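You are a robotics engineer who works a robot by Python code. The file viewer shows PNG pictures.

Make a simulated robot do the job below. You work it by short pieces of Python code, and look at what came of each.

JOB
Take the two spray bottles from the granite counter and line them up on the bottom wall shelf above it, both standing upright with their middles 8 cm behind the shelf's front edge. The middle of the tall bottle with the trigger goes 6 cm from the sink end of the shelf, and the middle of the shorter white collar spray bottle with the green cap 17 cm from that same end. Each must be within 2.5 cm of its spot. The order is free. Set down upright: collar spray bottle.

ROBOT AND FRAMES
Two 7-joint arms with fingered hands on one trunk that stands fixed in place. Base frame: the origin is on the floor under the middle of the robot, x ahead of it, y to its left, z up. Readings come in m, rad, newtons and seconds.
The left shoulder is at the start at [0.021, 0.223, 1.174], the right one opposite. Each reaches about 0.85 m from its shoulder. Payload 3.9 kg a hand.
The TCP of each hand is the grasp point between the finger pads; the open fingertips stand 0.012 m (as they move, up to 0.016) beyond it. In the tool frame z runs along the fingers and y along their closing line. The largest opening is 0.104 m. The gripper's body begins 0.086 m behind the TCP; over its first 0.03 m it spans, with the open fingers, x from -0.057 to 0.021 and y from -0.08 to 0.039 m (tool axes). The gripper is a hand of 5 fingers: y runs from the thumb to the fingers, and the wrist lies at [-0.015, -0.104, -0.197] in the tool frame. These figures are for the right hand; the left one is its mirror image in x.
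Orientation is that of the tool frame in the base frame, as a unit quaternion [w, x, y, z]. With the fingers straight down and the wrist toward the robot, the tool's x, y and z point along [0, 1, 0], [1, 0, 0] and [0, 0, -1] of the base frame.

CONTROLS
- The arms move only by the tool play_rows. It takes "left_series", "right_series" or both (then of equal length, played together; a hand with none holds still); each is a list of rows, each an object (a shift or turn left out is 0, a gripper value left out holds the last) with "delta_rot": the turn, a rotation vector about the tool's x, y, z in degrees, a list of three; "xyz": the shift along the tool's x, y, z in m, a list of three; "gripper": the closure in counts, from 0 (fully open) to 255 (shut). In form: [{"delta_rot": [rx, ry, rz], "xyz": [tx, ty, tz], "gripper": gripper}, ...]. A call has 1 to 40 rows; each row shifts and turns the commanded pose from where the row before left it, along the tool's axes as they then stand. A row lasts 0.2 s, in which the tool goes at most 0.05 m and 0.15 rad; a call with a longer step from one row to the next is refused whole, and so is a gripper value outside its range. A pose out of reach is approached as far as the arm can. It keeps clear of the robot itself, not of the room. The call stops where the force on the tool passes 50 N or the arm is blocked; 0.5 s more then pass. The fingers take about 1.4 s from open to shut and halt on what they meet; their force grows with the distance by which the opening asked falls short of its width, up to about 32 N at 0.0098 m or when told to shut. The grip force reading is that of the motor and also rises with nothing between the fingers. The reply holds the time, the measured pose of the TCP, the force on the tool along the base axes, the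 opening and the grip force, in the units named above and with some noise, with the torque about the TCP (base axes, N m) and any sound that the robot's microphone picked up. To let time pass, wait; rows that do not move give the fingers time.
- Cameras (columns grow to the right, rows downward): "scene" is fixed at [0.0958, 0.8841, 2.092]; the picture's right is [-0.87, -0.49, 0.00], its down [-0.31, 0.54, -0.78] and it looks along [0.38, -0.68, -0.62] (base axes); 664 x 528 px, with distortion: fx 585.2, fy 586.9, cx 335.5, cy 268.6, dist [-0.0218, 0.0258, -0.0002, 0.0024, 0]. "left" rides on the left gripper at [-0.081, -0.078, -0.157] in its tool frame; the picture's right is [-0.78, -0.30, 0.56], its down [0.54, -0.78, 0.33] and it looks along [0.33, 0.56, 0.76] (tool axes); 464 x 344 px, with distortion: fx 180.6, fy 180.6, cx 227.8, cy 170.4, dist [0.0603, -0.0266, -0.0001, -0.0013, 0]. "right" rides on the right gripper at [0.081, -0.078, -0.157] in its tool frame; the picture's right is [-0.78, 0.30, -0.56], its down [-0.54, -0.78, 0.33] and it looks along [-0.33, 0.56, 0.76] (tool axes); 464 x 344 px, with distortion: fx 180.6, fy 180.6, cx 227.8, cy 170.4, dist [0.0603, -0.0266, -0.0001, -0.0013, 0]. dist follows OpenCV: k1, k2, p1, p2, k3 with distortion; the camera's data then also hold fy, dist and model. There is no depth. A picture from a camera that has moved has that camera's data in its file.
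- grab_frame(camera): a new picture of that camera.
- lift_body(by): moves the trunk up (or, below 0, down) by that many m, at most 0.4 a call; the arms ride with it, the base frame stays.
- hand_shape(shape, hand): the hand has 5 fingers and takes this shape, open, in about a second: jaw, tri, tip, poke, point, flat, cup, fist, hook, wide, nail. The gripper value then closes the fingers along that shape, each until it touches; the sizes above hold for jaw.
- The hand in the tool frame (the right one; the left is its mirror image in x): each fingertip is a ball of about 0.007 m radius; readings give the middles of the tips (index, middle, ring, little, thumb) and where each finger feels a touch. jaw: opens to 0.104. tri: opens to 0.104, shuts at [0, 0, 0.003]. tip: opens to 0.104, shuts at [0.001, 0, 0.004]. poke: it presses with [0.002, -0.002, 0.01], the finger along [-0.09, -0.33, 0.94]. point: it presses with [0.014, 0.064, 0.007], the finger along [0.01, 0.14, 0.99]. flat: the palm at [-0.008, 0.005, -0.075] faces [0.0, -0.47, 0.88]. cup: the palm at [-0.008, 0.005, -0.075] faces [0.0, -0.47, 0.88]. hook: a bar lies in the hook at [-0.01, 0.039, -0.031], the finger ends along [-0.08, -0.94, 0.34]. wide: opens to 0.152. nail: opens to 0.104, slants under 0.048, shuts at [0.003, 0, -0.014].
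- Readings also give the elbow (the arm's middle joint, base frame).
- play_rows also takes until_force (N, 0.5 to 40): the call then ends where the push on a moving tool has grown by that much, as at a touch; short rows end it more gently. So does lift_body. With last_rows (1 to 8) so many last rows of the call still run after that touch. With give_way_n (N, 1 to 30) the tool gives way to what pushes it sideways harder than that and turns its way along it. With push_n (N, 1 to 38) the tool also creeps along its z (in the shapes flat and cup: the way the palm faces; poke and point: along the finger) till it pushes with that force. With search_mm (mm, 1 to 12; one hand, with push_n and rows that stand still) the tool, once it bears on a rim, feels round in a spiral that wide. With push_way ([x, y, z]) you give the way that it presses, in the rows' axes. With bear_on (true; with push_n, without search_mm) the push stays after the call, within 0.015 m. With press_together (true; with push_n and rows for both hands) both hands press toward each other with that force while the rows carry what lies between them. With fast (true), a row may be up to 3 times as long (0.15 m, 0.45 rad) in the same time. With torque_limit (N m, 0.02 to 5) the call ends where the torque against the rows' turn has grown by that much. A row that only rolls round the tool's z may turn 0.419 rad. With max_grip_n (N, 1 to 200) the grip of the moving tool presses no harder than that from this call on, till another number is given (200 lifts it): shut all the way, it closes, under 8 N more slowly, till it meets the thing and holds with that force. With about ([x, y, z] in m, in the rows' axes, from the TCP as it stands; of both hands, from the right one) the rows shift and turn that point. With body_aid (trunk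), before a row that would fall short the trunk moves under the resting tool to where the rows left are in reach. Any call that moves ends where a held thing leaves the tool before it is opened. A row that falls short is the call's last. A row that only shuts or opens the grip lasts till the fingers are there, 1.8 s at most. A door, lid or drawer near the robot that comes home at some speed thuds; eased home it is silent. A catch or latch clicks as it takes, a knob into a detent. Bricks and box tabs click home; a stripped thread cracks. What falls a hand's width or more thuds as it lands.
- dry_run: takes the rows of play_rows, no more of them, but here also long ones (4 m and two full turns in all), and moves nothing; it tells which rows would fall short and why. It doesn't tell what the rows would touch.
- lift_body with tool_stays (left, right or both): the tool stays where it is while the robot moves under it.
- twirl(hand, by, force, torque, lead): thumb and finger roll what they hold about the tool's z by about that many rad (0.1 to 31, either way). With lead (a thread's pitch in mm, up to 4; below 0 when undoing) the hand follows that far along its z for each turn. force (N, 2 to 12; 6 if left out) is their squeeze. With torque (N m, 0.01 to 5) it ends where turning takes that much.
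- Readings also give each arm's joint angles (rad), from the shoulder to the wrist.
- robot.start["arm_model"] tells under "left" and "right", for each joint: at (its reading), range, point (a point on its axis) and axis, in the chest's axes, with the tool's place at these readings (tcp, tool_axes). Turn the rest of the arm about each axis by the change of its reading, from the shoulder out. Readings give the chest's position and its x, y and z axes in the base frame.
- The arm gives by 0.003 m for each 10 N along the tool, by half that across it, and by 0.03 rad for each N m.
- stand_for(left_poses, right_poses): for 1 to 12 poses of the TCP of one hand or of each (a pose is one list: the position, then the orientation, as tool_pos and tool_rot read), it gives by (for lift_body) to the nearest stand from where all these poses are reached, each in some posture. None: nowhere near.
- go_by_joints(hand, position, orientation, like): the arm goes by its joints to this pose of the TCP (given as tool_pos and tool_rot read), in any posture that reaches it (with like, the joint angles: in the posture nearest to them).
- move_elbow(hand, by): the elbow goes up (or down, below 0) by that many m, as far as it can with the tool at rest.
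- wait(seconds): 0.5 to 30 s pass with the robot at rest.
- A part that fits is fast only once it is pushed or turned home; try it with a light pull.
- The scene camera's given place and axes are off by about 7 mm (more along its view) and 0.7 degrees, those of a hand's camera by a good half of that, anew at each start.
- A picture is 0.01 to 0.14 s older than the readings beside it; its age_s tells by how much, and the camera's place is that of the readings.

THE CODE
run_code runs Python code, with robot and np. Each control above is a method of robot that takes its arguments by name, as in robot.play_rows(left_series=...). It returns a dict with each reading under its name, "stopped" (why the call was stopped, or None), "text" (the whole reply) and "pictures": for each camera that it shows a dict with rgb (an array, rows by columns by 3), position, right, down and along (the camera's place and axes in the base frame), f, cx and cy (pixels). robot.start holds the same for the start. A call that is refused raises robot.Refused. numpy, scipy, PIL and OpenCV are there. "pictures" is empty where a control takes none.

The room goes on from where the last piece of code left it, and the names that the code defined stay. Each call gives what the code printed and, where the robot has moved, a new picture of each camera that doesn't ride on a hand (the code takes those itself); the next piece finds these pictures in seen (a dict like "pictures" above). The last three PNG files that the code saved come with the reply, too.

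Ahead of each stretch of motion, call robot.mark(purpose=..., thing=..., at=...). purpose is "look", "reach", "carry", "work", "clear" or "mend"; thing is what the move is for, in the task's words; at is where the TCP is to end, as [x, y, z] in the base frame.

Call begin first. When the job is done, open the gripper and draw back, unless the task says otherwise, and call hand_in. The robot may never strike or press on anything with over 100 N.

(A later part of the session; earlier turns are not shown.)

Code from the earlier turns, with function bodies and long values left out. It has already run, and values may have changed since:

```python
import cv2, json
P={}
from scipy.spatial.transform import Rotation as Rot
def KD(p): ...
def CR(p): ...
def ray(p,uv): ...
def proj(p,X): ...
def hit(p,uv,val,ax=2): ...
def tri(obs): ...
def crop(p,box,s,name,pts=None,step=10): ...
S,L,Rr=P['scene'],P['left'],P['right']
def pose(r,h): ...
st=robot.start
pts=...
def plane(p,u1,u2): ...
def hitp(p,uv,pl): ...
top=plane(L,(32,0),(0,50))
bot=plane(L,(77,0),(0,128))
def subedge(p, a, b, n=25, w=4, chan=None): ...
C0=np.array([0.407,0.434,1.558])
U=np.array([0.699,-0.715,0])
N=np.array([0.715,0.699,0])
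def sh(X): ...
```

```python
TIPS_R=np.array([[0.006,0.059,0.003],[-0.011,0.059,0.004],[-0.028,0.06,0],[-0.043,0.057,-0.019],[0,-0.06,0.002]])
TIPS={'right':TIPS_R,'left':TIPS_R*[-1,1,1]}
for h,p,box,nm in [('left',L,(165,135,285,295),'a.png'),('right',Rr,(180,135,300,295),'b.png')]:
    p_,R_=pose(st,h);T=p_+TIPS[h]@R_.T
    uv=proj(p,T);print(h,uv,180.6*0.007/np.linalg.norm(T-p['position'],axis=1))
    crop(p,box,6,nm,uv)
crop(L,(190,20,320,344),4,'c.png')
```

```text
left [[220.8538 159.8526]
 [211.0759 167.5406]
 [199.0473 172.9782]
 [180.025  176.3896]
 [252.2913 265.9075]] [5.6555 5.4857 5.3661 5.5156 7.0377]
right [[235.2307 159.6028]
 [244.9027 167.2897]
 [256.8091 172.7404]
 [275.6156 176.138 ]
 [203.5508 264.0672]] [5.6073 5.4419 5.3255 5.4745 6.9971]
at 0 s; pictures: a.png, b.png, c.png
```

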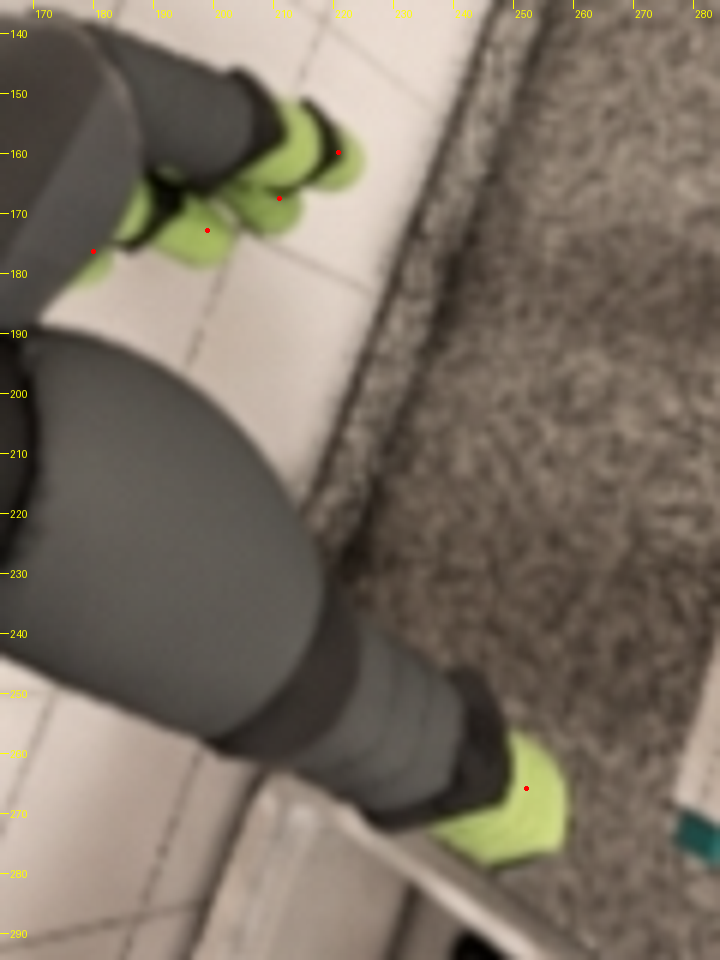

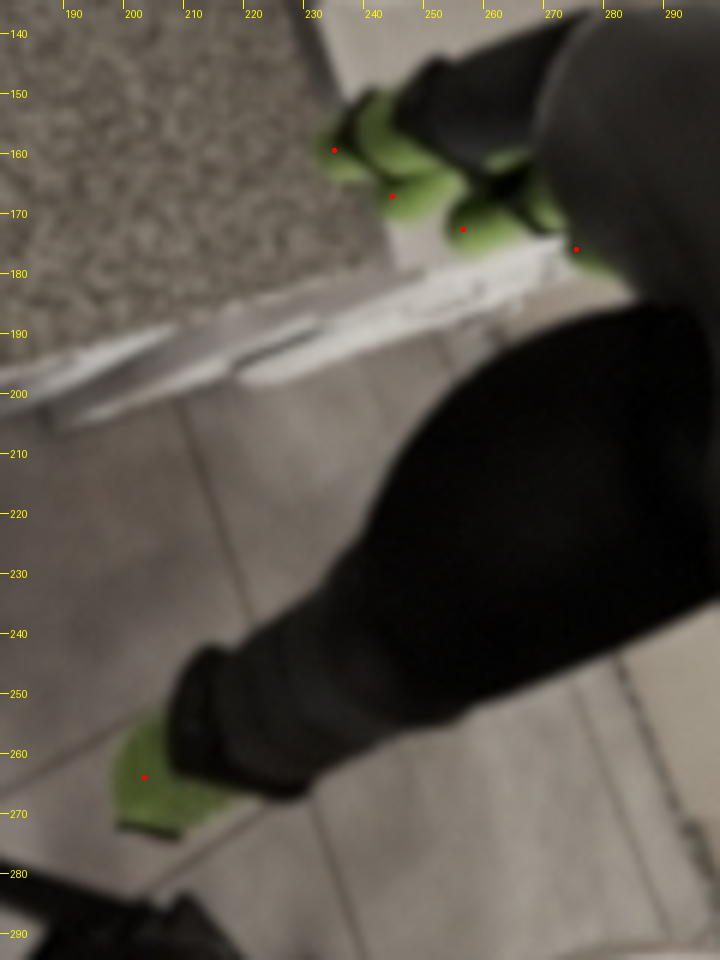

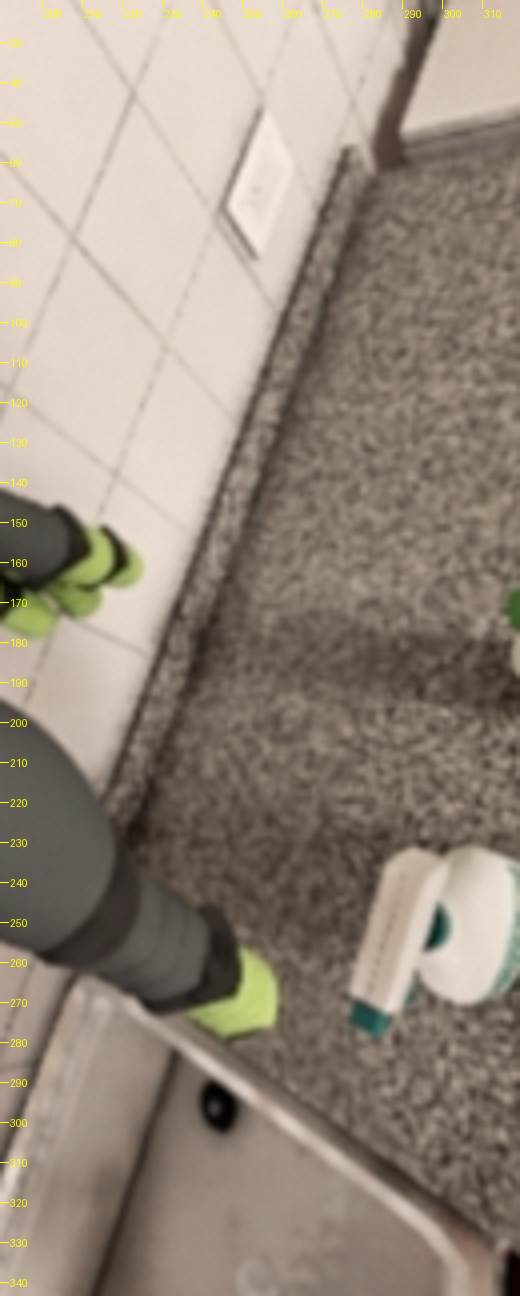

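```python
from scipy.optimize import least_squares
def corr(p,d):
    q=dict(p);M=CR(p);M2=M@Rot.from_rotvec(d[:3]).as_matrix()
    q['right'],q['down'],q['along']=M2.T;q['position']=np.array(p['position'])+M@d[3:6];return q
PIC={'S':('scene',S),'L':('left',L),'R':('right',Rr)}
pl,Rl=pose(st,'left');pr,Rr_=pose(st,'right')
TL=pl+TIPS['left']@Rl.T;TR=pr+TIPS['right']@Rr_.T
KNOWN=[('S',TL[4],(366.3,323.3),1),('S',TR[4],(444,229),1),('S',TR[0],(391,215),1),('S',TL[1],(299,307.7),1),
 ('L',TL[0],(219.5,161),1),('L',TL[1],(209.3,168.3),1),('L',TL[2],(197.7,173.7),1),('L',TL[4],(251.5,268),2),
 ('R',TR[0],(237.3,159.5),1),('R',TR[1],(247.3,166.6),1),('R',TR[2],(259,172),1),('R',TR[4],(204.5,264.5),2)]
FREE={'cap':[('S',(317.5,373)),('L',(323.7,171.3)),('R',(94.3,143.3))],
 'hf':[('S',(342,448)),('L',(282,270.5))],
 'sock1':[('L',(255.5,46)),('R',(210.5,52.5))],'sock2':[('L',(245.8,71.5)),('R',(186,44.5))],'sock3':[('L',(253.5,84)),('R',(180,60))],'sock4':[('L',(263,61)),('R',(203,66.5))],
 'bs':[('L',(276,56)),('R',(212,80.5))],'cc':[('L',(432.5,35)),('R',(241,179))]}
# world parameters
W0=dict(th=np.radians(44.3),cx=0.407,cy=0.434,zs=1.558,t=0.018,dep=0.287,zc=0.88,nc=-0.25,zb=0.93,zu=1.91,ue=0.9)
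def axes(w): 
    n=np.array([np.cos(w['th']),np.sin(w['th']),0]);return np.array([n[1],-n[0],0]),n
def WP(w,u,n,z):
    U,N=axes(w);return np.array([w['cx'],w['cy'],z])+u*U+n*N
ez=np.array([0,0,1.])
LINES={ # name: (point,dir)
 'ft':lambda w:(WP(w,0,0,w['zs']),axes(w)[0]),'fb':lambda w:(WP(w,0,0,w['zs']-w['t']),axes(w)[0]),
 'et':lambda w:(WP(w,0,0,w['zs']),axes(w)[1]),'eb':lambda w:(WP(w,0,0,w['zs']-w['t']),axes(w)[1]),
 'cf':lambda w:(WP(w,0,w['nc'],w['zc']),axes(w)[0]),'bt':lambda w:(WP(w,0,w['dep'],w['zb']),axes(w)[0]),
 'bk':lambda w:(WP(w,0,w['dep'],w['zs']),axes(w)[0]),
 'ub':lambda w:(WP(w,0,0,w['zu']),axes(w)[1]),'uv':lambda w:(WP(w,0,0,w['zu']),ez)}
LOBS=[('S','ft',[(296.3,329),(288.5,303),(262,213),(244,157),(226,95)],1),('S','et',[(296,329),(271,333.5),(66,370.5),(180,349.3)],1),
 ('S','eb',subedge(S,(290,340.3),(170,361.5),4,2),.7),('S','ub',subedge(S,(280,55.7),(10,80),5,3),.7),('S','uv',[(284.3,35),(285.2,55)],1),
 ('S','bk',[(64.5,370),(76,265),(82,210)],1.5),
 ('L','ft',subedge(L,(30,3),(2,47),4,3),.7),('L','fb',subedge(L,(75,3),(40,62),3,3),.7),('L','fb',subedge(L,(16,102),(3,124),2,3),.7),
 ('R','fb',subedge(Rr,(386,4),(404,34),3,3),.7),('R','ft',subedge(Rr,(402,15),(410,31),2,3),.7),
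 ('S','cf',[(333,295),(350,340),(370,392),(410,492),(423,524)],1),
 ('L','cf',[(432,42),(420.5,110),(402,194),(383,280),(370,340)],1),
 ('R','cf',[(20,245.5),(80,228),(139,210.5),(200,191.5)],1),
 ('L','bt',[(274,59),(245.5,136),(226,191),(216,219)],1),('R','bt',[(20,48.5),(87,59),(140,68),(210,80)],1),
 ('S','bt',[(153,370),(154,440),(157.5,520)],1.5)]
def solve(verbose=True):
    wk=list(W0);fk=list(FREE)
    x0=np.r_[np.zeros(18),[W0[k] for k in wk],np.concatenate([tri([(PIC[c][1],uv) for c,uv in FREE[k]])[0] for k in fk])]
    def unpack(x):
        d={'scene':x[:6],'left':x[6:12],'right':x[12:18]}
        w=dict(zip(wk,x[18:18+len(wk)]));f=dict(zip(fk,x[18+len(wk):].reshape(-1,3)));return d,w,f
    def res(x,lab=False):
        d,w,f=unpack(x);C={k:corr(p,d[c]) for k,(c,p) in PIC.items()};r=[]
        r.append(('prior',np.r_[d['scene']/([.007]*3+[.004,.004,.007]),d['left']/([.004]*3+[.0025]*3),d['right']/([.004]*3+[.0025]*3),(w['ue']-.9)]))
        for c,X,uv,s in KNOWN:r.append(('k'+c,(proj(C[c],X)[0]-uv)/s))
        for k in fk:
            for c,uv in FREE[k]:r.append((k+c,(proj(C[c],f[k])[0]-uv)/1.))
        for c,ln,uvs,s in LOBS:
            X,dv=LINES[ln](w);n=np.cross(X-C[c]['position'],dv);n/=np.linalg.norm(n)
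            r.append((c+ln,np.array([ray(C[c],uv)[1]@n*C[c]['f']/s for uv in uvs])))
        return r if lab else np.concatenate([b for a,b in r])
    o=least_squares(res,x0,loss='soft_l1',x_scale=0.01);d,w,f=unpack(o.x)
    if verbose:
        for a,b in res(o.x,True):print(a,b.round(1))
    sd=np.sqrt(np.diag(np.linalg.pinv(o.jac.T@o.jac)))
    print({k:(round(v,4),round(s,4)) for (k,v),s in zip(w.items(),sd[18:])},np.degrees(w['th']));print(d);print(f)
    return d,w,f
DC,Wd,F=solve()
```

```text
prior [-0.7 -0.4 -1.9 -1.1 -0.   1.8  0.1 -0.3 -0.3  0.7 -0.4  0.4 -1.1 -1.1
 -0.2 -0.6 -0.1  0.7  0. ]
kS [-1.   0.8]
kS [-0.7  0.6]
kS [-0.3  0.1]
kS [ 4.3 -2.9]
kL [ 0.2 -0.3]
kL [0.6 0.1]
kL [0.2 0.1]
kL [-0.4 -0.1]
kR [-0.  -0.6]
kR [-0.3  0.1]
kR [-0.   0.2]
kR [ 0.6 -0.1]
capS [-0.1 -0.2]
capL [-0.2 -0. ]
capR [-0.1  0.4]
hfS [-0. -0.]
hfL [0. 0.]
sock1L [0.2 0.3]
sock1R [ 0.3 -0.3]
sock2L [-0.2 -0.3]
sock2R [-0.2  0.2]
sock3L [-0.2 -0.2]
sock3R [-0.2  0.2]
sock4L [0.1 0.1]
sock4R [ 0.1 -0.1]
bsL [-0. -0.]
bsR [-0.  0.]
ccL [-0. -0.]
ccR [-0.  0.]
Sft [-0.7 -0.5  0.4 -0.5  0.3]
Set [-0.3 -0.3 -0.3  0.3]
Seb [ 0.5 -0.2  0.   0.3]
Sub [ 0.7  0.3 -0.  -0.3 -0.6]
Suv [0.3 0.4]
Sbk [ 1.1  0.3 -0.2]
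Lft [-0.1 -0.1 -0.2 -0.1]
Lfb [0.2 0.2 0.1]
Lfb [ 0.1 -0.2]
Rfb [-0.3 -0.3 -0.1]
Rft [ 0. -0.]
Scf [ 1.   0.2 -0.4 -0.3 -0.1]
Lcf [ 0.2  0.7  0.2 -0.5 -0.5]
Rcf [ 0.2  0.2  0.2 -0.8]
Lbt [ 0.2 -0.2  0.3  0.5]
Rbt [ 0.   0.2 -0.  -0.3]
Sbt [-0.4 -1.3 -1. ]
{'th': (np.float64(0.7867), np.float64(0.004)), 'cx': (np.float64(0.4085), np.float64(0.0025)), 'cy': (np.float64(0.44), np.float64(0.0035)), 'zs': (np.float64(1.5591), np.float64(0.0016)), 't': (np.float64(0.0197), np.float64(0.0006)), 'dep': (np.float64(0.2824), np.float64(0.0043)), 'zc': (np.float64(0.8393), np.float64(0.0104)), 'nc': (np.float64(-0.2712), np.float64(0.0035)), 'zb': (np.float64(0.8995), np.float64(0.0087)), 'zu': (np.float64(1.9021), np.float64(0.005)), 'ue': (np.float64(0.9), np.float64(1.0))} 45.07573593750959
{'scene': array([-0.0051, -0.0026, -0.0136, -0.0042, -0.    ,  0.0125]), 'left': array([ 0.0003, -0.0014, -0.0012,  0.0017, -0.0011,  0.0009]), 'right': array([-0.0045, -0.0044, -0.001 , -0.0014, -0.0002,  0.0018])}
{'cap': array([0.5865, 0.1093, 1.045 ]), 'hf': array([0.4167, 0.2953, 1.111 ]), 'sock1': array([1.1743, 0.0369, 1.0748]), 'sock2': array([1.1078, 0.1212, 1.0657]), 'sock3': array([1.1197, 0.1213, 0.9847]), 'sock4': array([1.1822, 0.0361, 0.9948]), 'bs': array([ 1.2266, -0.0286,  0.9382]), 'cc': array([ 0.8691, -0.3984,  0.8752])}
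at 0 s; pictures: none, as the robot has not moved
```

```python
KNOWN[3]=('S',TL[2],(303.5,304.5),2)
KNOWN.append(('S',TL[1],(299,307.7),1.5))
print(proj(corr(S,DC['scene']),TL))
KNOWN=[k for i,k in enumerate(KNOWN) if i not in (3,len(KNOWN)-1)]
DC,Wd,F=solve(False)
CC={k:corr(p,DC[c]) for k,(c,p) in PIC.items()}
def ring(x,y,yaw,a,b,z,e=2.6,n=72):
    t=np.linspace(0,2*np.pi,n,endpoint=False);c,s=np.cos(t),np.sin(t)
    X=a*np.sign(c)*abs(c)**(2/e);Y=b*np.sign(s)*abs(s)**(2/e)
    return np.c_[x+X*np.cos(yaw)-Y*np.sin(yaw),y+X*np.sin(yaw)+Y*np.cos(yaw),np.full(n,z)]
def px(box,s,pts): return [(box[0]+x/s-.5,box[1]+y/s-.5) for x,y in pts]
bS=(280,355);bL=(260,150);bR=(0,120)
SH={'S':px(bS,6,[(164,220),(167,300),(170,380),(178,440),(197,475),(232,487),(270,478),(300,380),(302,290),(296,250),(183,178),(277,195)]),
    'L':px(bL,7,[(405,240),(415,280),(450,320),(490,350),(530,356),(565,335),(582,290),(583,250),(570,200),(550,155),(520,141)]),
    'R':px(bR,7,[(553,245),(557,300),(566,360),(582,400),(630,412),(690,408),(740,392),(760,370),(770,310),(773,260),(760,228),(575,208)])}
TA={'S':px(bS,6,[(252,700),(252,790),(262,880),(285,950),(315,992),(355,1003),(400,990),(424,950),(432,870),(431,790),(420,730),(265,630)]),
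    'L':px(bL,7,[(310,578),(345,570),(390,582),(425,600),(445,650),(450,700),(440,760),(410,815),(370,840),(325,848),(275,832),(245,795)]),
    'R':px(bR,7,[(5,252),(50,280),(100,335),(140,385),(151,415),(140,442),(90,468),(10,491)])}
def fitb(obs,x0,fix,C=CC):
    def model(x):
        X,Y,yaw,a,b,zc,h1,h2,e=x
        return np.vstack([ring(X,Y,yaw,a-.003,b-.003,zc,e),ring(X,Y,yaw,a,b,zc+.005,e),ring(X,Y,yaw,a,b,zc+h1,e),ring(X,Y,yaw,.016,.016,zc+h2,2)])
    def res(x):
        M=model(x);r=[]
        for c,uv in obs.items():
            h=cv2.convexHull(proj(C[c],M).astype(np.float32))
            r+=[cv2.pointPolygonTest(h,(float(u),float(v)),True) for u,v in uv]
        return np.r_[r,(x-x0)/fix]
    o=least_squares(res,x0,diff_step=1e-3,x_scale=np.minimum(fix,0.1));print(o.x,np.degrees(o.x[2]),np.std(o.fun));print(np.sqrt(np.diag(np.linalg.inv(o.jac.T@o.jac))));return o.x,model(o.x)
xs,Ms=fitb(SH,np.array([.586,.109,-1.0,.04,.025,.86,.12,.17,2.6]),np.array([.003,.003,1,1,1,1,.05,.02,.5]))
xt,Mt=fitb(TA,np.array([.445,.265,-.78,.05,.028,.86,.12,.19,2.6]),np.array([.03,.03,1,1,1,1,.05,.02,.5]))
crop(S,(280,355,390,528),6,'a.png',proj(CC['S'],np.vstack([Ms,Mt])[::2]))
crop(L,(260,150,370,295),7,'b.png',proj(CC['L'],np.vstack([Ms,Mt])[::2]))
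crop(Rr,(0,120,130,210),7,'c.png',proj(CC['R'],np.vstack([Ms,Mt])[::2]))
```

```text
[[308.334  298.9167]
 [303.2775 304.8369]
 [297.5431 308.5916]
 [293.8898 306.166 ]
 [365.3407 324.0926]]
{'th': (np.float64(0.7871), np.float64(0.0041)), 'cx': (np.float64(0.4093), np.float64(0.0024)), 'cy': (np.float64(0.4431), np.float64(0.0028)), 'zs': (np.float64(1.5592), np.float64(0.0016)), 't': (np.float64(0.0199), np.float64(0.0006)), 'dep': (np.float64(0.2848), np.float64(0.0032)), 'zc': (np.float64(0.8334), np.float64(0.0095)), 'nc': (np.float64(-0.2738), np.float64(0.003)), 'zb': (np.float64(0.8933), np.float64(0.0068)), 'zu': (np.float64(1.9054), np.float64(0.0033)), 'ue': (np.float64(0.9), np.float64(1.0))} 45.09685613629823
{'scene': array([-0.0058, -0.0026, -0.0142, -0.0059,  0.0001,  0.0037]), 'left': array([ 0.0001, -0.0021, -0.0011,  0.0018, -0.0011,  0.0012]), 'right': array([-0.0048, -0.0039, -0.0011, -0.0015, -0.0003,  0.002 ])}
{'cap': array([0.5882, 0.1099, 1.0407]), 'hf': array([0.4171, 0.2972, 1.1067]), 'sock1': array([1.1789, 0.0368, 1.0719]), 'sock2': array([1.112 , 0.1215, 1.0628]), 'sock3': array([1.1245, 0.1217, 0.981 ]), 'sock4': array([1.1873, 0.036 , 0.9911]), 'bs': array([ 1.2325, -0.0292,  0.9338]), 'cc': array([ 0.8732, -0.4021,  0.8694])}
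[ 0.5881  0.1087 -0.8427  0.0345  0.026   0.8397  0.1203  0.1621  2.828 ] -48.282925943103116 0.28610650827548084
[0.0007 0.0006 0.0661 0.001  0.001  0.0029 0.0066 0.0109 0.3722]
[ 0.4469  0.2662 -0.786   0.0538  0.0288  0.8405  0.0996  0.1907  2.5594] -45.03188437840222 0.3881248743607923
[0.0006 0.0007 0.0337 0.0013 0.0011 0.0041 0.0082 0.0197 0.2774]
at 0 s; pictures: a.png, b.png, c.png
```

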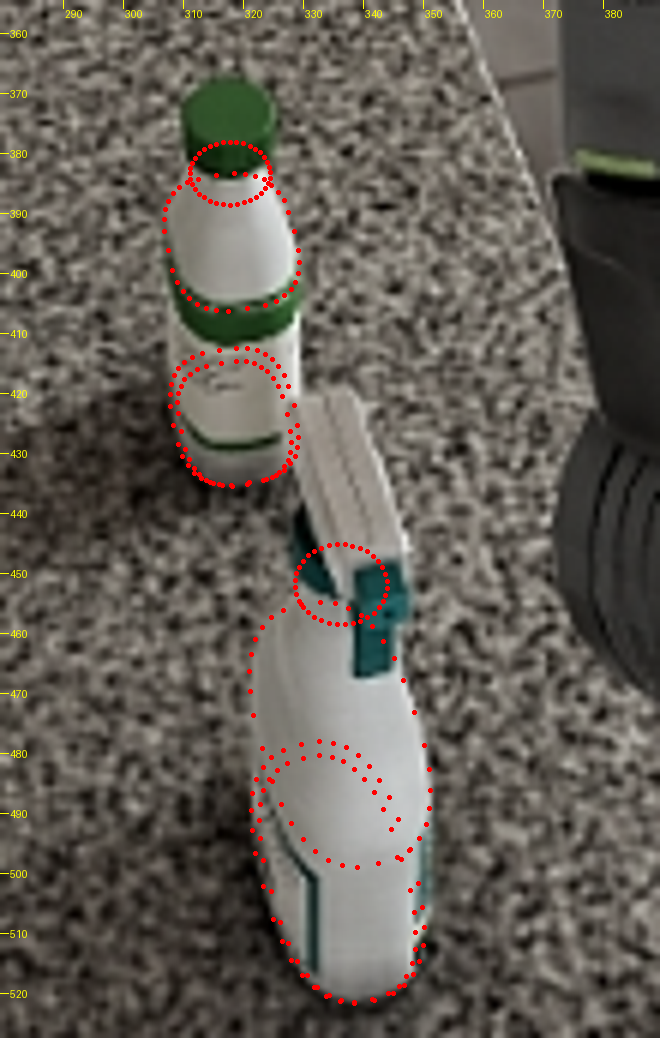

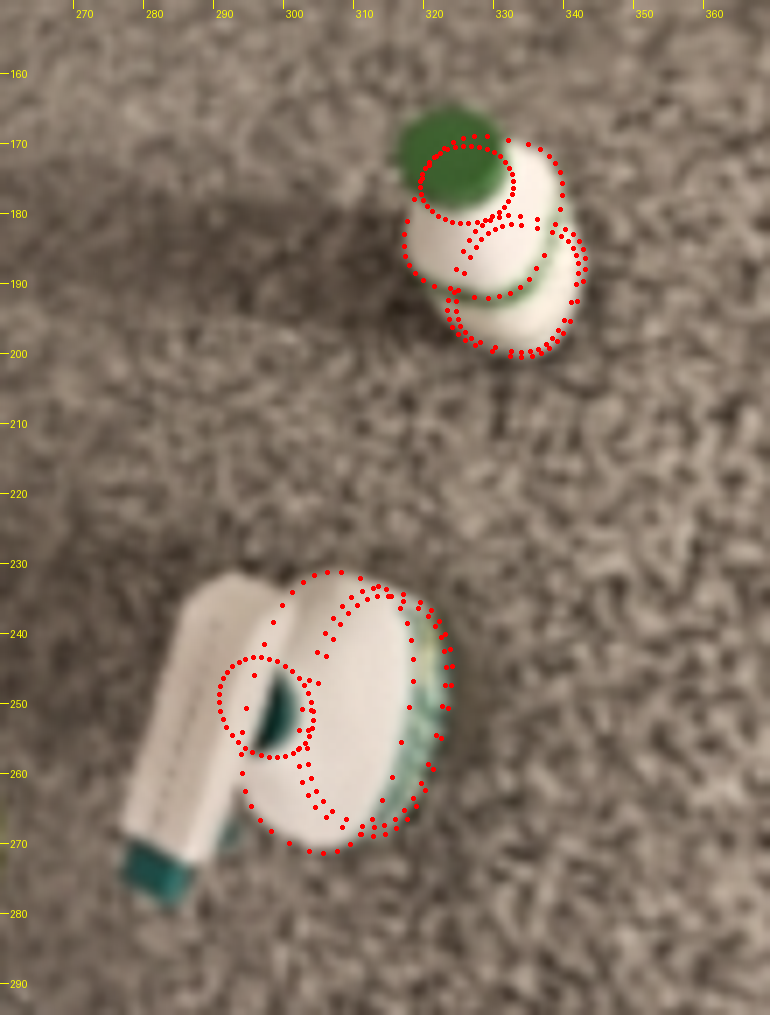

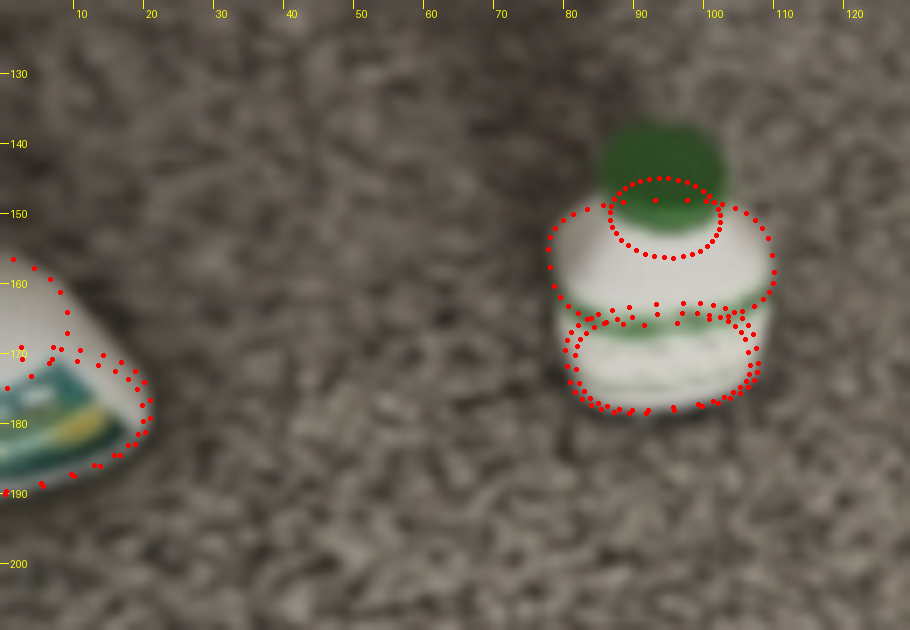

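```python
U,N=axes(Wd);ZS=Wd['zs'];ZC=0.84
def sh(X):
    X=np.array(X);d=X-np.array([Wd['cx'],Wd['cy'],0]);return np.stack([d@U,d@N,X[...,2]],-1)
def Rside(az,pitch=0):
    a=np.radians(az);z=np.array([np.cos(a),np.sin(a),0]);x=np.array([0,0,-1.]);y=np.cross(z,x)
    return np.array([x,y,z]).T@Rot.from_euler('y',pitch,degrees=True).as_matrix()
def quat(R): q=Rot.from_matrix(R).as_quat();return [float(q[3]),*map(float,q[:3])]
def P7(p,R): return [*map(float,p),*quat(R)]
GT=WP(Wd,.06,.08,ZS);GS=WP(Wd,.17,.08,ZS);print(GT,GS,sh([*xt[:2],ZC]),sh([*xs[:2],ZC]))
print('sink rim',[sh(hit(CC['L'],uv,ZC)) for uv in [(208,263),(245,288),(305,332)]])
print(Rside(0,10))
for az in (25,35,45):
    r=robot.stand_for(left_poses=[P7([*xt[:2],.935],Rside(-45)),P7([*xs[:2],.935],Rside(-47)),P7(GT+[0,0,.115],Rside(az)),P7(GS+[0,0,.115],Rside(az))])
    print(az,r['text'])
AM=st['arm_model']['left']
def fk(q,chest_p,chest_R):
    T=np.eye(4);pts=[]
    for i in range(7):
        a=np.array(AM['axis'][i]);a=a/np.linalg.norm(a);p=np.array(AM['point'][i])
        pts.append(T[:3,:3]@p+T[:3,3])
        Ri=Rot.from_rotvec(a*(q[i]-AM['at'][i])).as_matrix();Ti=np.eye(4);Ti[:3,:3]=Ri;Ti[:3,3]=p-Ri@p;T=T@Ti
    tcp=T[:3,:3]@AM['tcp']+T[:3,3];R=T[:3,:3]@np.array(AM['tool_axes']).T
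    return chest_p+chest_R@tcp,chest_R@R,chest_p+np.array(pts)@chest_R.T
cp=np.array(st['chest position']);cR=np.array(st['chest axes']).T
print(fk(st['left_joint angles'],cp,cR))
```

```text
[0.5082 0.4574 1.5592] [0.5862 0.3798 1.5592] [ 0.1515 -0.0988  0.84  ] [ 0.3627 -0.1106  0.84  ]
sink rim [array([-0.0756,  0.282 ,  0.84  ]), array([-0.0698,  0.0855,  0.84  ]), array([-0.0709, -0.1302,  0.84  ])]
[[-0.1736  0.      0.9848]
 [ 0.      1.      0.    ]
 [-0.9848  0.     -0.1736]]
25 by: 0.1
35 by: None
45 by: None
(array([0.4732, 0.2239, 1.3854]), array([[-0.0019,  1.    , -0.0013],
       [ 1.    ,  0.0019, -0.0021],
       [-0.0021, -0.0013, -1.    ]]), array([[0.0209, 0.1542, 1.1731],
       [0.0209, 0.2237, 1.173 ],
       [0.0889, 0.2763, 1.2206],
       [0.2502, 0.384 , 1.3445],
       [0.2965, 0.3479, 1.424 ],
       [0.369 , 0.2392, 1.5827],
       [0.402 , 0.2392, 1.5388]]))
at 0 s; pictures: scene
```

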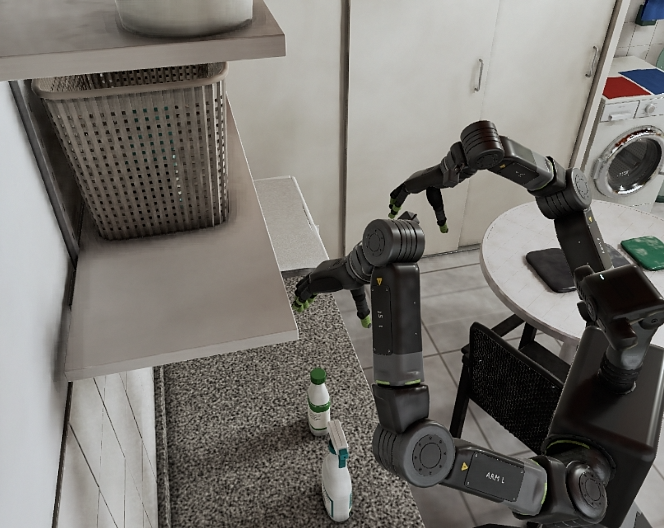

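```python
for nm,G in (('tall',GT),('short',GS)):
  for h in (.09,.115):
    print(nm,h,[(az,robot.stand_for(left_poses=[P7(G+[0,0,h],Rside(az))])['text']) for az in (0,10,20,25,30,35,40,45)])
q0=np.array(AM['at'])
for e in (0.035,0.1,0.2,0.3,0.5,0.7):
    q=q0.copy();q[3]=e;_,_,pts=fk(q,cp,cR);print(e,np.linalg.norm(pts[5]-pts[1]))
for G in (GT,GS):
  for az in (20,25,30,35,45):
    w=G+[0,0,.115]+Rside(az)@[.015,-.104,-.197];print(az,w,np.linalg.norm(w-[.021,.223,1.276]))
```

```text
tall 0.09 [(0, 'by: 0.1'), (10, 'by: 0.1'), (20, 'by: 0.1'), (25, 'by: 0.1'), (30, 'by: 0.1'), (35, 'by: 0.1'), (40, 'by: 0.1'), (45, 'by: 0.1')]
tall 0.115 [(0, 'by: 0.1'), (10, 'by: 0.1'), (20, 'by: 0.1'), (25, 'by: 0.1'), (30, 'by: 0.1'), (35, 'by: 0.1'), (40, 'by: 0.1'), (45, 'by: 0.1')]
short 0.09 [(0, 'by: 0.1'), (10, 'by: 0.1'), (20, 'by: 0.1'), (25, 'by: 0.1'), (30, 'by: 0.1'), (35, 'by: 0.1'), (40, 'by: None'), (45, 'by: None')]
short 0.115 [(0, 'by: 0.1'), (10, 'by: 0.1'), (20, 'by: 0.1'), (25, 'by: 0.1'), (30, 'by: 0.1'), (35, 'by: None'), (40, 'by: None'), (45, 'by: None')]
0.035 0.6305265587968757
0.1 0.6311400363553176
0.2 0.6307842578625037
0.3 0.6288543141782614
0.5 0.6202952672353939
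0.7 0.6055488615728031
20 [0.3587 0.2923 1.6592] 0.5154167771264414
25 [0.3737 0.2799 1.6592] 0.5238468748958512
30 [0.3896 0.2688 1.6592] 0.5336742363516079
35 [0.4065 0.2592 1.6592] 0.5447506645089367
45 [0.4425 0.2446 1.6592] 0.5700228756308022
20 [0.4366 0.2147 1.6592] 0.5653424432982873
25 [0.4516 0.2023 1.6592] 0.5767415410576924
30 [0.4675 0.1912 1.6592] 0.5892630047625022
35 [0.4844 0.1816 1.6592] 0.6027447333182604
45 [0.5204 0.1669 1.6592] 0.6319439124158625
at 0 s; pictures: scene
```

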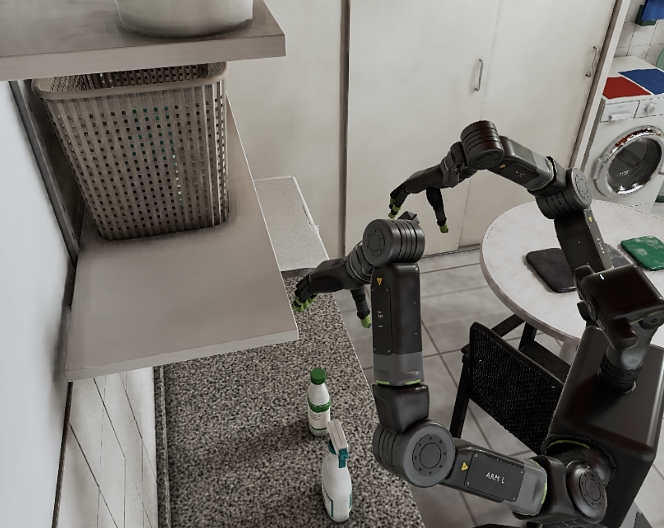

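```python
from scipy.interpolate import CubicSpline,PchipInterpolator
from scipy.spatial.transform import RotationSpline
def path(wps,vmax=0.04,wmax=0.11,ease=(True,True),nmin=3):
    """wps: list of (pos,R). smooth curve, sampled into poses"""
    ps=np.array([w[0] for w in wps],float);Rs=Rot.from_matrix([w[1] for w in wps])
    seg=[max(np.linalg.norm(ps[i+1]-ps[i])/vmax,(Rs[i].inv()*Rs[i+1]).magnitude()/wmax,1e-3) for i in range(len(ps)-1)]
    t=np.r_[0,np.cumsum(seg)]
    loc=sh(ps);f=PchipInterpolator(t,loc)
    rv=(Rs[-1].inv()*Rs).as_rotvec();g=PchipInterpolator(t,rv)
    tt=np.linspace(0,t[-1],600);Ls=f(tt);Pp=np.array([WP(Wd,*l) for l in Ls]);RR=Rs[-1]*Rot.from_rotvec(g(tt))
    ds=np.maximum(np.linalg.norm(np.diff(Pp,axis=0),axis=1)/vmax,(RR[:-1].inv()*RR[1:]).magnitude()/wmax);s=np.r_[0,np.cumsum(ds)]
    n=nmin
    while True:
        v=np.ones(n)
        for k,a in enumerate((.3,.6,.85)):
            if k<n and ease[0]:v[k]=min(v[k],a)
            if k<n and ease[1]:v[-1-k]=min(v[-1-k],a)
        if v.sum()>=s[-1]:break
        n+=1
    ts=np.interp(np.cumsum(v)/v.sum()*s[-1],s,tt)
    return [(WP(Wd,*f(x)),(Rs[-1]*Rot.from_rotvec(g(x))).as_matrix()) for x in ts]
def rows(start,poses,grip=None):
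    p,R=start;out=[]
    for i,(p2,R2) in enumerate(poses):
        r={'xyz':[float(v) for v in R.T@(p2-p)],'delta_rot':[float(v) for v in Rot.from_matrix(R.T@R2).as_rotvec(degrees=True)]}
        if grip is not None and i in grip:r['gripper']=int(grip[i])
        out.append(r);p,R=p2,R2
    return out
RNG=np.array(AM['range'])
def ik(q,p,R,cp,cR):
    qp=np.array(q,float)
    def res(x):
        a,b,_=fk(x,cp,cR);m=(x-RNG.mean(1))/(RNG[:,1]-RNG[:,0])*2
        return np.r_[(a-p)*1000,Rot.from_matrix(R.T@b).as_rotvec()*300,(x-qp)*1.,m**3*.5]
    o=least_squares(res,np.clip(qp,RNG[:,0]+1e-4,RNG[:,1]-1e-4),bounds=(RNG[:,0],RNG[:,1]));return o.x,np.linalg.norm(o.fun[:6])
def sim(q,poses,cp,cR,every=2):
    for i,(p,R) in enumerate(poses):
        q,e=ik(q,p,R,cp,cR);pts=fk(q,cp,cR)[2]
        if i%every==0 or i==len(poses)-1:print(i,'tcp',sh(p).round(3),'q',q.round(2),'e%.1f'%e,'elb',sh(pts[3]).round(2),'wr',sh(pts[5]).round(2))
    return q
cur=pose(st,'left')
BT=np.array([*xt[:2],ZC]);ut,nt,_=sh(BT)
RG=Rside(-45)
def slerp(A,B,s): return A@Rot.from_rotvec(Rot.from_matrix(A.T@B).as_rotvec()*s).as_matrix()
wps=[cur,(WP(Wd,.10,-.075,1.28),slerp(cur[1],RG,.45)),(WP(Wd,.02,-.075,1.13),slerp(cur[1],RG,.85)),(WP(Wd,.01,nt+.005,1.0),RG),(WP(Wd,.05,nt,.945),RG)]
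PA=path(wps);print(len(PA))
qe=sim(st['left_joint angles'],PA,cp,cR,1)
PB=path([PA[-1],(WP(Wd,ut+.004,nt,.937),RG)],vmax=.025)
qe=sim(qe,PB,cp,cR)
print(robot.dry_run(left_series=rows(cur,PA+PB))['text'])
```

```text
21
0 tcp [ 0.197 -0.106  1.381] q [ 2.24  0.61 -1.15  1.26  1.43 -1.94  0.65] e0.0 elb [-0.08 -0.15  1.34] wr [ 0.11 -0.17  1.58]
1 tcp [ 0.188 -0.102  1.375] q [ 2.24  0.68 -1.17  1.33  1.48 -1.89  0.71] e0.0 elb [-0.11 -0.14  1.34] wr [ 0.09 -0.16  1.57]
2 tcp [ 0.176 -0.096  1.364] q [ 2.23  0.78 -1.18  1.43  1.52 -1.82  0.79] e0.0 elb [-0.13 -0.14  1.32] wr [ 0.06 -0.15  1.55]
3 tcp [ 0.161 -0.09   1.351] q [ 2.2   0.9  -1.18  1.54  1.55 -1.74  0.88] e0.0 elb [-0.17 -0.13  1.3 ] wr [ 0.03 -0.14  1.53]
4 tcp [ 0.146 -0.084  1.336] q [ 2.16  1.01 -1.17  1.65  1.58 -1.65  0.96] e0.0 elb [-0.2  -0.13  1.28] wr [ 0.01 -0.14  1.5 ]
5 tcp [ 0.132 -0.08   1.321] q [ 2.11  1.13 -1.16  1.75  1.6  -1.56  1.03] e0.0 elb [-0.23 -0.13  1.26] wr [-0.02 -0.13  1.47]
6 tcp [ 0.118 -0.077  1.304] q [ 2.06  1.26 -1.15  1.85  1.61 -1.45  1.09] e0.0 elb [-0.26 -0.14  1.23] wr [-0.05 -0.13  1.44]
7 tcp [ 0.105 -0.075  1.286] q [ 2.01  1.38 -1.15  1.95  1.62 -1.32  1.16] e0.0 elb [-0.3  -0.16  1.21] wr [-0.07 -0.13  1.41]
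8 tcp [ 0.091 -0.075  1.268] q [ 1.96  1.52 -1.17  2.04  1.63 -1.18  1.21] e0.0 elb [-0.33 -0.18  1.19] wr [-0.09 -0.13  1.38]
9 tcp [ 0.076 -0.075  1.249] q [ 1.92  1.65 -1.22  2.13  1.64 -1.02  1.26] e0.0 elb [-0.36 -0.2   1.18] wr [-0.12 -0.13  1.35]
10 tcp [ 0.062 -0.075  1.228] q [ 1.89  1.79 -1.29  2.2   1.63 -0.86  1.29] e0.0 elb [-0.38 -0.24  1.16] wr [-0.14 -0.14  1.31]
11 tcp [ 0.048 -0.075  1.206] q [ 1.87  1.91 -1.38  2.27  1.61 -0.68  1.32] e0.0 elb [-0.41 -0.27  1.15] wr [-0.15 -0.14  1.27]
12 tcp [ 0.035 -0.075  1.181] q [ 1.85  2.02 -1.51  2.32  1.58 -0.51  1.34] e0.0 elb [-0.42 -0.3   1.15] wr [-0.17 -0.15  1.23]
13 tcp [ 0.025 -0.075  1.152] q [ 1.83  2.1  -1.66  2.35  1.51 -0.32  1.37] e0.0 elb [-0.43 -0.32  1.14] wr [-0.18 -0.16  1.18]
14 tcp [ 0.018 -0.076  1.116] q [ 1.91  2.17 -1.9   2.36  1.33 -0.17  1.46] e0.0 elb [-0.43 -0.34  1.12] wr [-0.19 -0.16  1.13]
15 tcp [ 0.014 -0.081  1.077] q [ 2.08  2.26 -2.19  2.36  1.21 -0.09  1.47] e0.0 elb [-0.43 -0.36  1.07] wr [-0.19 -0.18  1.08]
16 tcp [ 0.011 -0.088  1.038] q [ 2.13  2.32 -2.39  2.32  1.17  0.03  1.41] e0.0 elb [-0.42 -0.38  1.05] wr [-0.19 -0.19  1.03]
17 tcp [ 0.01  -0.094  0.999] q [ 2.13  2.31 -2.55  2.26  1.14  0.19  1.36] e0.0 elb [-0.42 -0.38  1.05] wr [-0.19 -0.2   0.98]
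18 tcp [ 0.024 -0.097  0.97 ] q [ 1.72  1.85 -2.57  2.21  1.6   0.78  1.04] e0.0 elb [-0.4  -0.26  1.15] wr [-0.17 -0.2   0.95]
19 tcp [ 0.041 -0.098  0.953] q [ 1.57  1.66 -2.53  2.18  1.7   0.97  1.  ] e0.0 elb [-0.37 -0.21  1.16] wr [-0.16 -0.2   0.94]
20 tcp [ 0.05  -0.099  0.945] q [ 1.44  1.59 -2.44  2.16  1.74  1.04  0.98] e0.0 elb [-0.35 -0.19  1.16] wr [-0.15 -0.2   0.93]
0 tcp [ 0.057 -0.099  0.944] q [ 1.35  1.56 -2.35  2.16  1.77  1.05  0.96] e0.0 elb [-0.34 -0.19  1.16] wr [-0.14 -0.2   0.93]
2 tcp [ 0.091 -0.099  0.942] q [ 1.21  1.46 -2.18  2.15  1.88  1.08  0.88] e0.0 elb [-0.32 -0.17  1.14] wr [-0.11 -0.2   0.93]
4 tcp [ 0.134 -0.099  0.939] q [ 1.13  1.34 -2.03  2.13  2.    1.09  0.78] e0.0 elb [-0.29 -0.15  1.12] wr [-0.06 -0.2   0.92]
6 tcp [ 0.156 -0.099  0.937] q [ 1.06  1.28 -1.93  2.11  2.05  1.08  0.73] e0.0 elb [-0.27 -0.15  1.11] wr [-0.04 -0.2   0.92]
every row is in reach
left fingertips at the last pose, as now bent (base frame): [[0.49, 0.301, 0.945], [0.492, 0.301, 0.928], [0.49, 0.305, 0.911], [0.474, 0.316, 0.896], [0.407, 0.219, 0.939]]
at 0 s; pictures: scene
```

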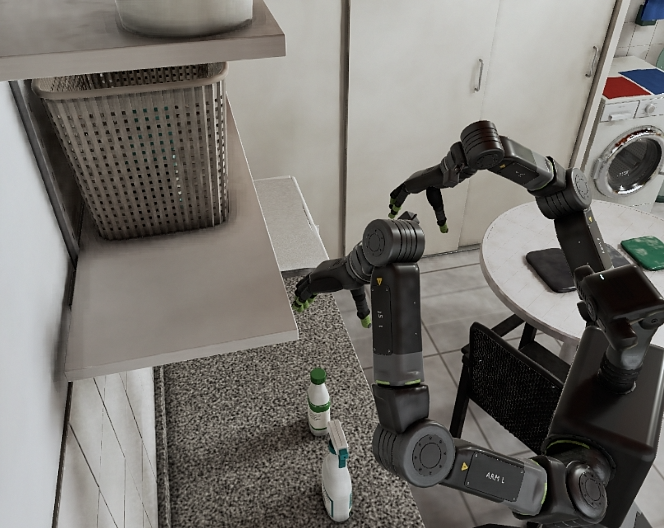

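```python
wps=[cur,(WP(Wd,.11,-.075,1.28),slerp(cur[1],RG,.45)),(WP(Wd,.045,-.07,1.13),slerp(cur[1],RG,.85)),(WP(Wd,.035,nt+.006,1.02),slerp(cur[1],RG,.98)),(WP(Wd,.065,nt,.955),RG)]
PA=path(wps);rw=rows(cur,PA)
d=robot.dry_run(left_series=rw)['text'];print(d)
def show(r):
    p,R=pose(r,'left');print('stopped',r['stopped'],'t',r['clock'],'tcp',p,'shelf',sh(p),'az',np.degrees(np.arctan2(R[1,2],R[0,2])).round(1),'x',R[:,0].round(3),'F',r['left_ft_force'],'T',r['left_wrist_torque'],'gap',r['left_finger_gap'],r['left_gripper_force'],'q',r['left_joint angles'],'elbow',sh(r['left_elbow']),'chest',r['chest position'])
def snap(c):
    p=robot.grab_frame(camera=c)['pictures'][c];return p
def big(p,name,pts=None,s=2): crop(p,(0,0,p['rgb'].shape[1],p['rgb'].shape[0]),s,name,pts,step=40)
if d.startswith('every row'):
    robot.mark(purpose='reach',thing='tall spray bottle with the trigger',at=[float(v) for v in PA[-1][0]])
    r=robot.play_rows(left_series=rw);show(r);print(r['text'])
    L1=snap('left');big(L1,'a.png',proj(corr(L1,DC['left']),np.vstack([Mt,Ms])[::2]))
```

```text
left hand would fall short: row 19, 20, 21 (row 19: joint 3 at its end (1 is at the shoulder); short by 0.031 m and 0.017 rad; another posture of the arm reaches the last pose; with body_aid the robot looks for a place from which the rows are in reach)
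left fingertips at the last pose, as now bent (base frame): [[0.426, 0.366, 0.963], [0.428, 0.366, 0.946], [0.426, 0.369, 0.929], [0.41, 0.381, 0.914], [0.343, 0.284, 0.957]]
at 0 s; pictures: scene
```

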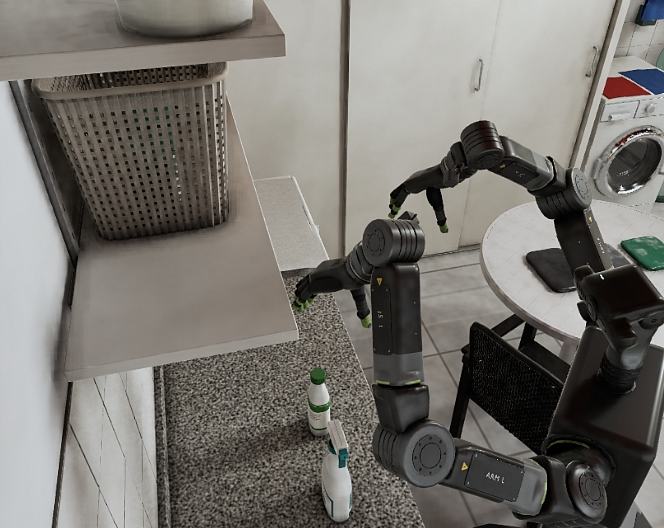

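```python
dd=robot.dry_run(left_series=rw);print({k:v for k,v in dd.items() if k!='pictures'})
def family(p,R,cp,cR,n=60,seed=0):
    rng=np.random.default_rng(seed);out=[]
    for k in range(n):
        q=rng.uniform(RNG[:,0],RNG[:,1])
        def res(x):
            a,b,_=fk(x,cp,cR);return np.r_[(a-p)*1000,Rot.from_matrix(R.T@b).as_rotvec()*300]
        o=least_squares(res,q,bounds=(RNG[:,0],RNG[:,1]),max_nfev=60)
        if o.cost<.01:out.append(o.x)
    out.sort(key=lambda q:(q[4]>0,q[2]));return out
for q in family(WP(Wd,ut,nt,.937),RG,cp,cR,50):print(q.round(2),sh(fk(q,cp,cR)[2][3]).round(2))
```

```text
{'stopped': None, 'text': 'left hand would fall short: row 19, 20, 21 (row 19: joint 3 at its end (1 is at the shoulder); short by 0.031 m and 0.017 rad; another posture of the arm reaches the last pose; with body_aid the robot looks for a place from which the rows are in reach)\nleft fingertips at the last pose, as now bent (base frame): [[0.426, 0.366, 0.963], [0.428, 0.366, 0.946], [0.426, 0.369, 0.929], [0.41, 0.381, 0.914], [0.343, 0.284, 0.957]]', 'left hand would fall short': 'row 19, 20, 21 (row 19: joint 3 at its end (1 is at the shoulder); short by 0.031 m and 0.017 rad; another posture of the arm reaches the last pose; with body_aid the robot looks for a place from which the rows are in reach)', 'left fingertips at the last pose, as now bent (base frame)': [[0.426, 0.366, 0.963], [0.428, 0.366, 0.946], [0.426, 0.369, 0.929], [0.41, 0.381, 0.914], [0.343, 0.284, 0.957]]}
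[ 1.56  1.16 -2.55  2.11 -1.04 -1.28 -2.29] [-0.23 -0.12  1.15]
[ 0.73  1.31 -1.56  2.11 -1.12 -0.99 -2.46] [-0.29 -0.16  1.09]
[ 0.48  1.3  -1.27  2.11 -1.14 -0.93 -2.49] [-0.3  -0.17  1.08]
[-0.21  1.04 -0.39  2.11 -1.15 -0.57 -2.73] [-0.33 -0.25  1.  ]
[-0.33  0.68 -0.05  2.11 -0.83 -0.23  3.  ] [-0.32 -0.34  0.93]
[-0.33  0.68 -0.05  2.11 -0.83 -0.23  3.  ] [-0.32 -0.34  0.93]
[-0.33  0.68 -0.05  2.11 -0.81 -0.22  2.97] [-0.32 -0.34  0.93]
[-0.34  0.64 -0.02  2.11 -0.69 -0.2   2.84] [-0.31 -0.35  0.92]
[-0.34  0.62 -0.01  2.11 -0.62 -0.19  2.76] [-0.31 -0.35  0.92]
[-0.33  0.47  0.09  2.11 -2.83  0.15 -1.41] [-0.29 -0.39  0.89]
[-0.32  0.41  0.13  2.11 -2.53  0.18 -1.75] [-0.27 -0.4   0.89]
[-0.3   0.31  0.19  2.11 -2.23  0.26 -2.11] [-0.25 -0.42  0.87]
[-0.28  0.19  0.26  2.11 -2.07  0.37 -2.34] [-0.22 -0.44  0.86]
[-0.26  0.13  0.29  2.11 -2.03  0.43 -2.42] [-0.21 -0.45  0.86]
[-0.26  0.13  0.3   2.11 -2.03  0.43 -2.42] [-0.21 -0.45  0.86]
[ 0.04 -0.4   0.75  2.11 -2.03  1.03 -2.85] [-0.03 -0.5   0.87]
[ 1.21  1.27 -2.11  2.11  2.05  1.12  0.76] [-0.27 -0.14  1.12]
[ 1.12  1.29 -2.    2.11  2.04  1.09  0.74] [-0.27 -0.15  1.11]
[ 0.72  1.31 -1.55  2.11  2.02  0.99  0.68] [-0.29 -0.16  1.09]
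[ 0.7   1.31 -1.53  2.11  2.02  0.98  0.68] [-0.29 -0.16  1.09]
[ 0.68  1.31 -1.5   2.11  2.01  0.98  0.68] [-0.3  -0.16  1.09]
[ 0.61  1.31 -1.42  2.11  2.01  0.96  0.67] [-0.3  -0.17  1.09]
[-0.01  1.19 -0.68  2.11  1.98  0.74  0.54] [-0.33 -0.21  1.04]
[-0.24  1.   -0.33  2.11  2.    0.52  0.37] [-0.34 -0.26  0.99]
[-0.32  0.79 -0.13  2.11  2.13  0.32  0.11] [-0.33 -0.31  0.95]
[-0.33  0.66 -0.03  2.11  2.4   0.21 -0.24] [-0.31 -0.34  0.92]
[-0.34  0.59  0.01  2.11  2.69  0.17 -0.57] [-0.31 -0.36  0.91]
[-0.33  0.49  0.07  2.11  0.13 -0.15  1.93] [-0.29 -0.38  0.9 ]
at 0 s; pictures: scene
```

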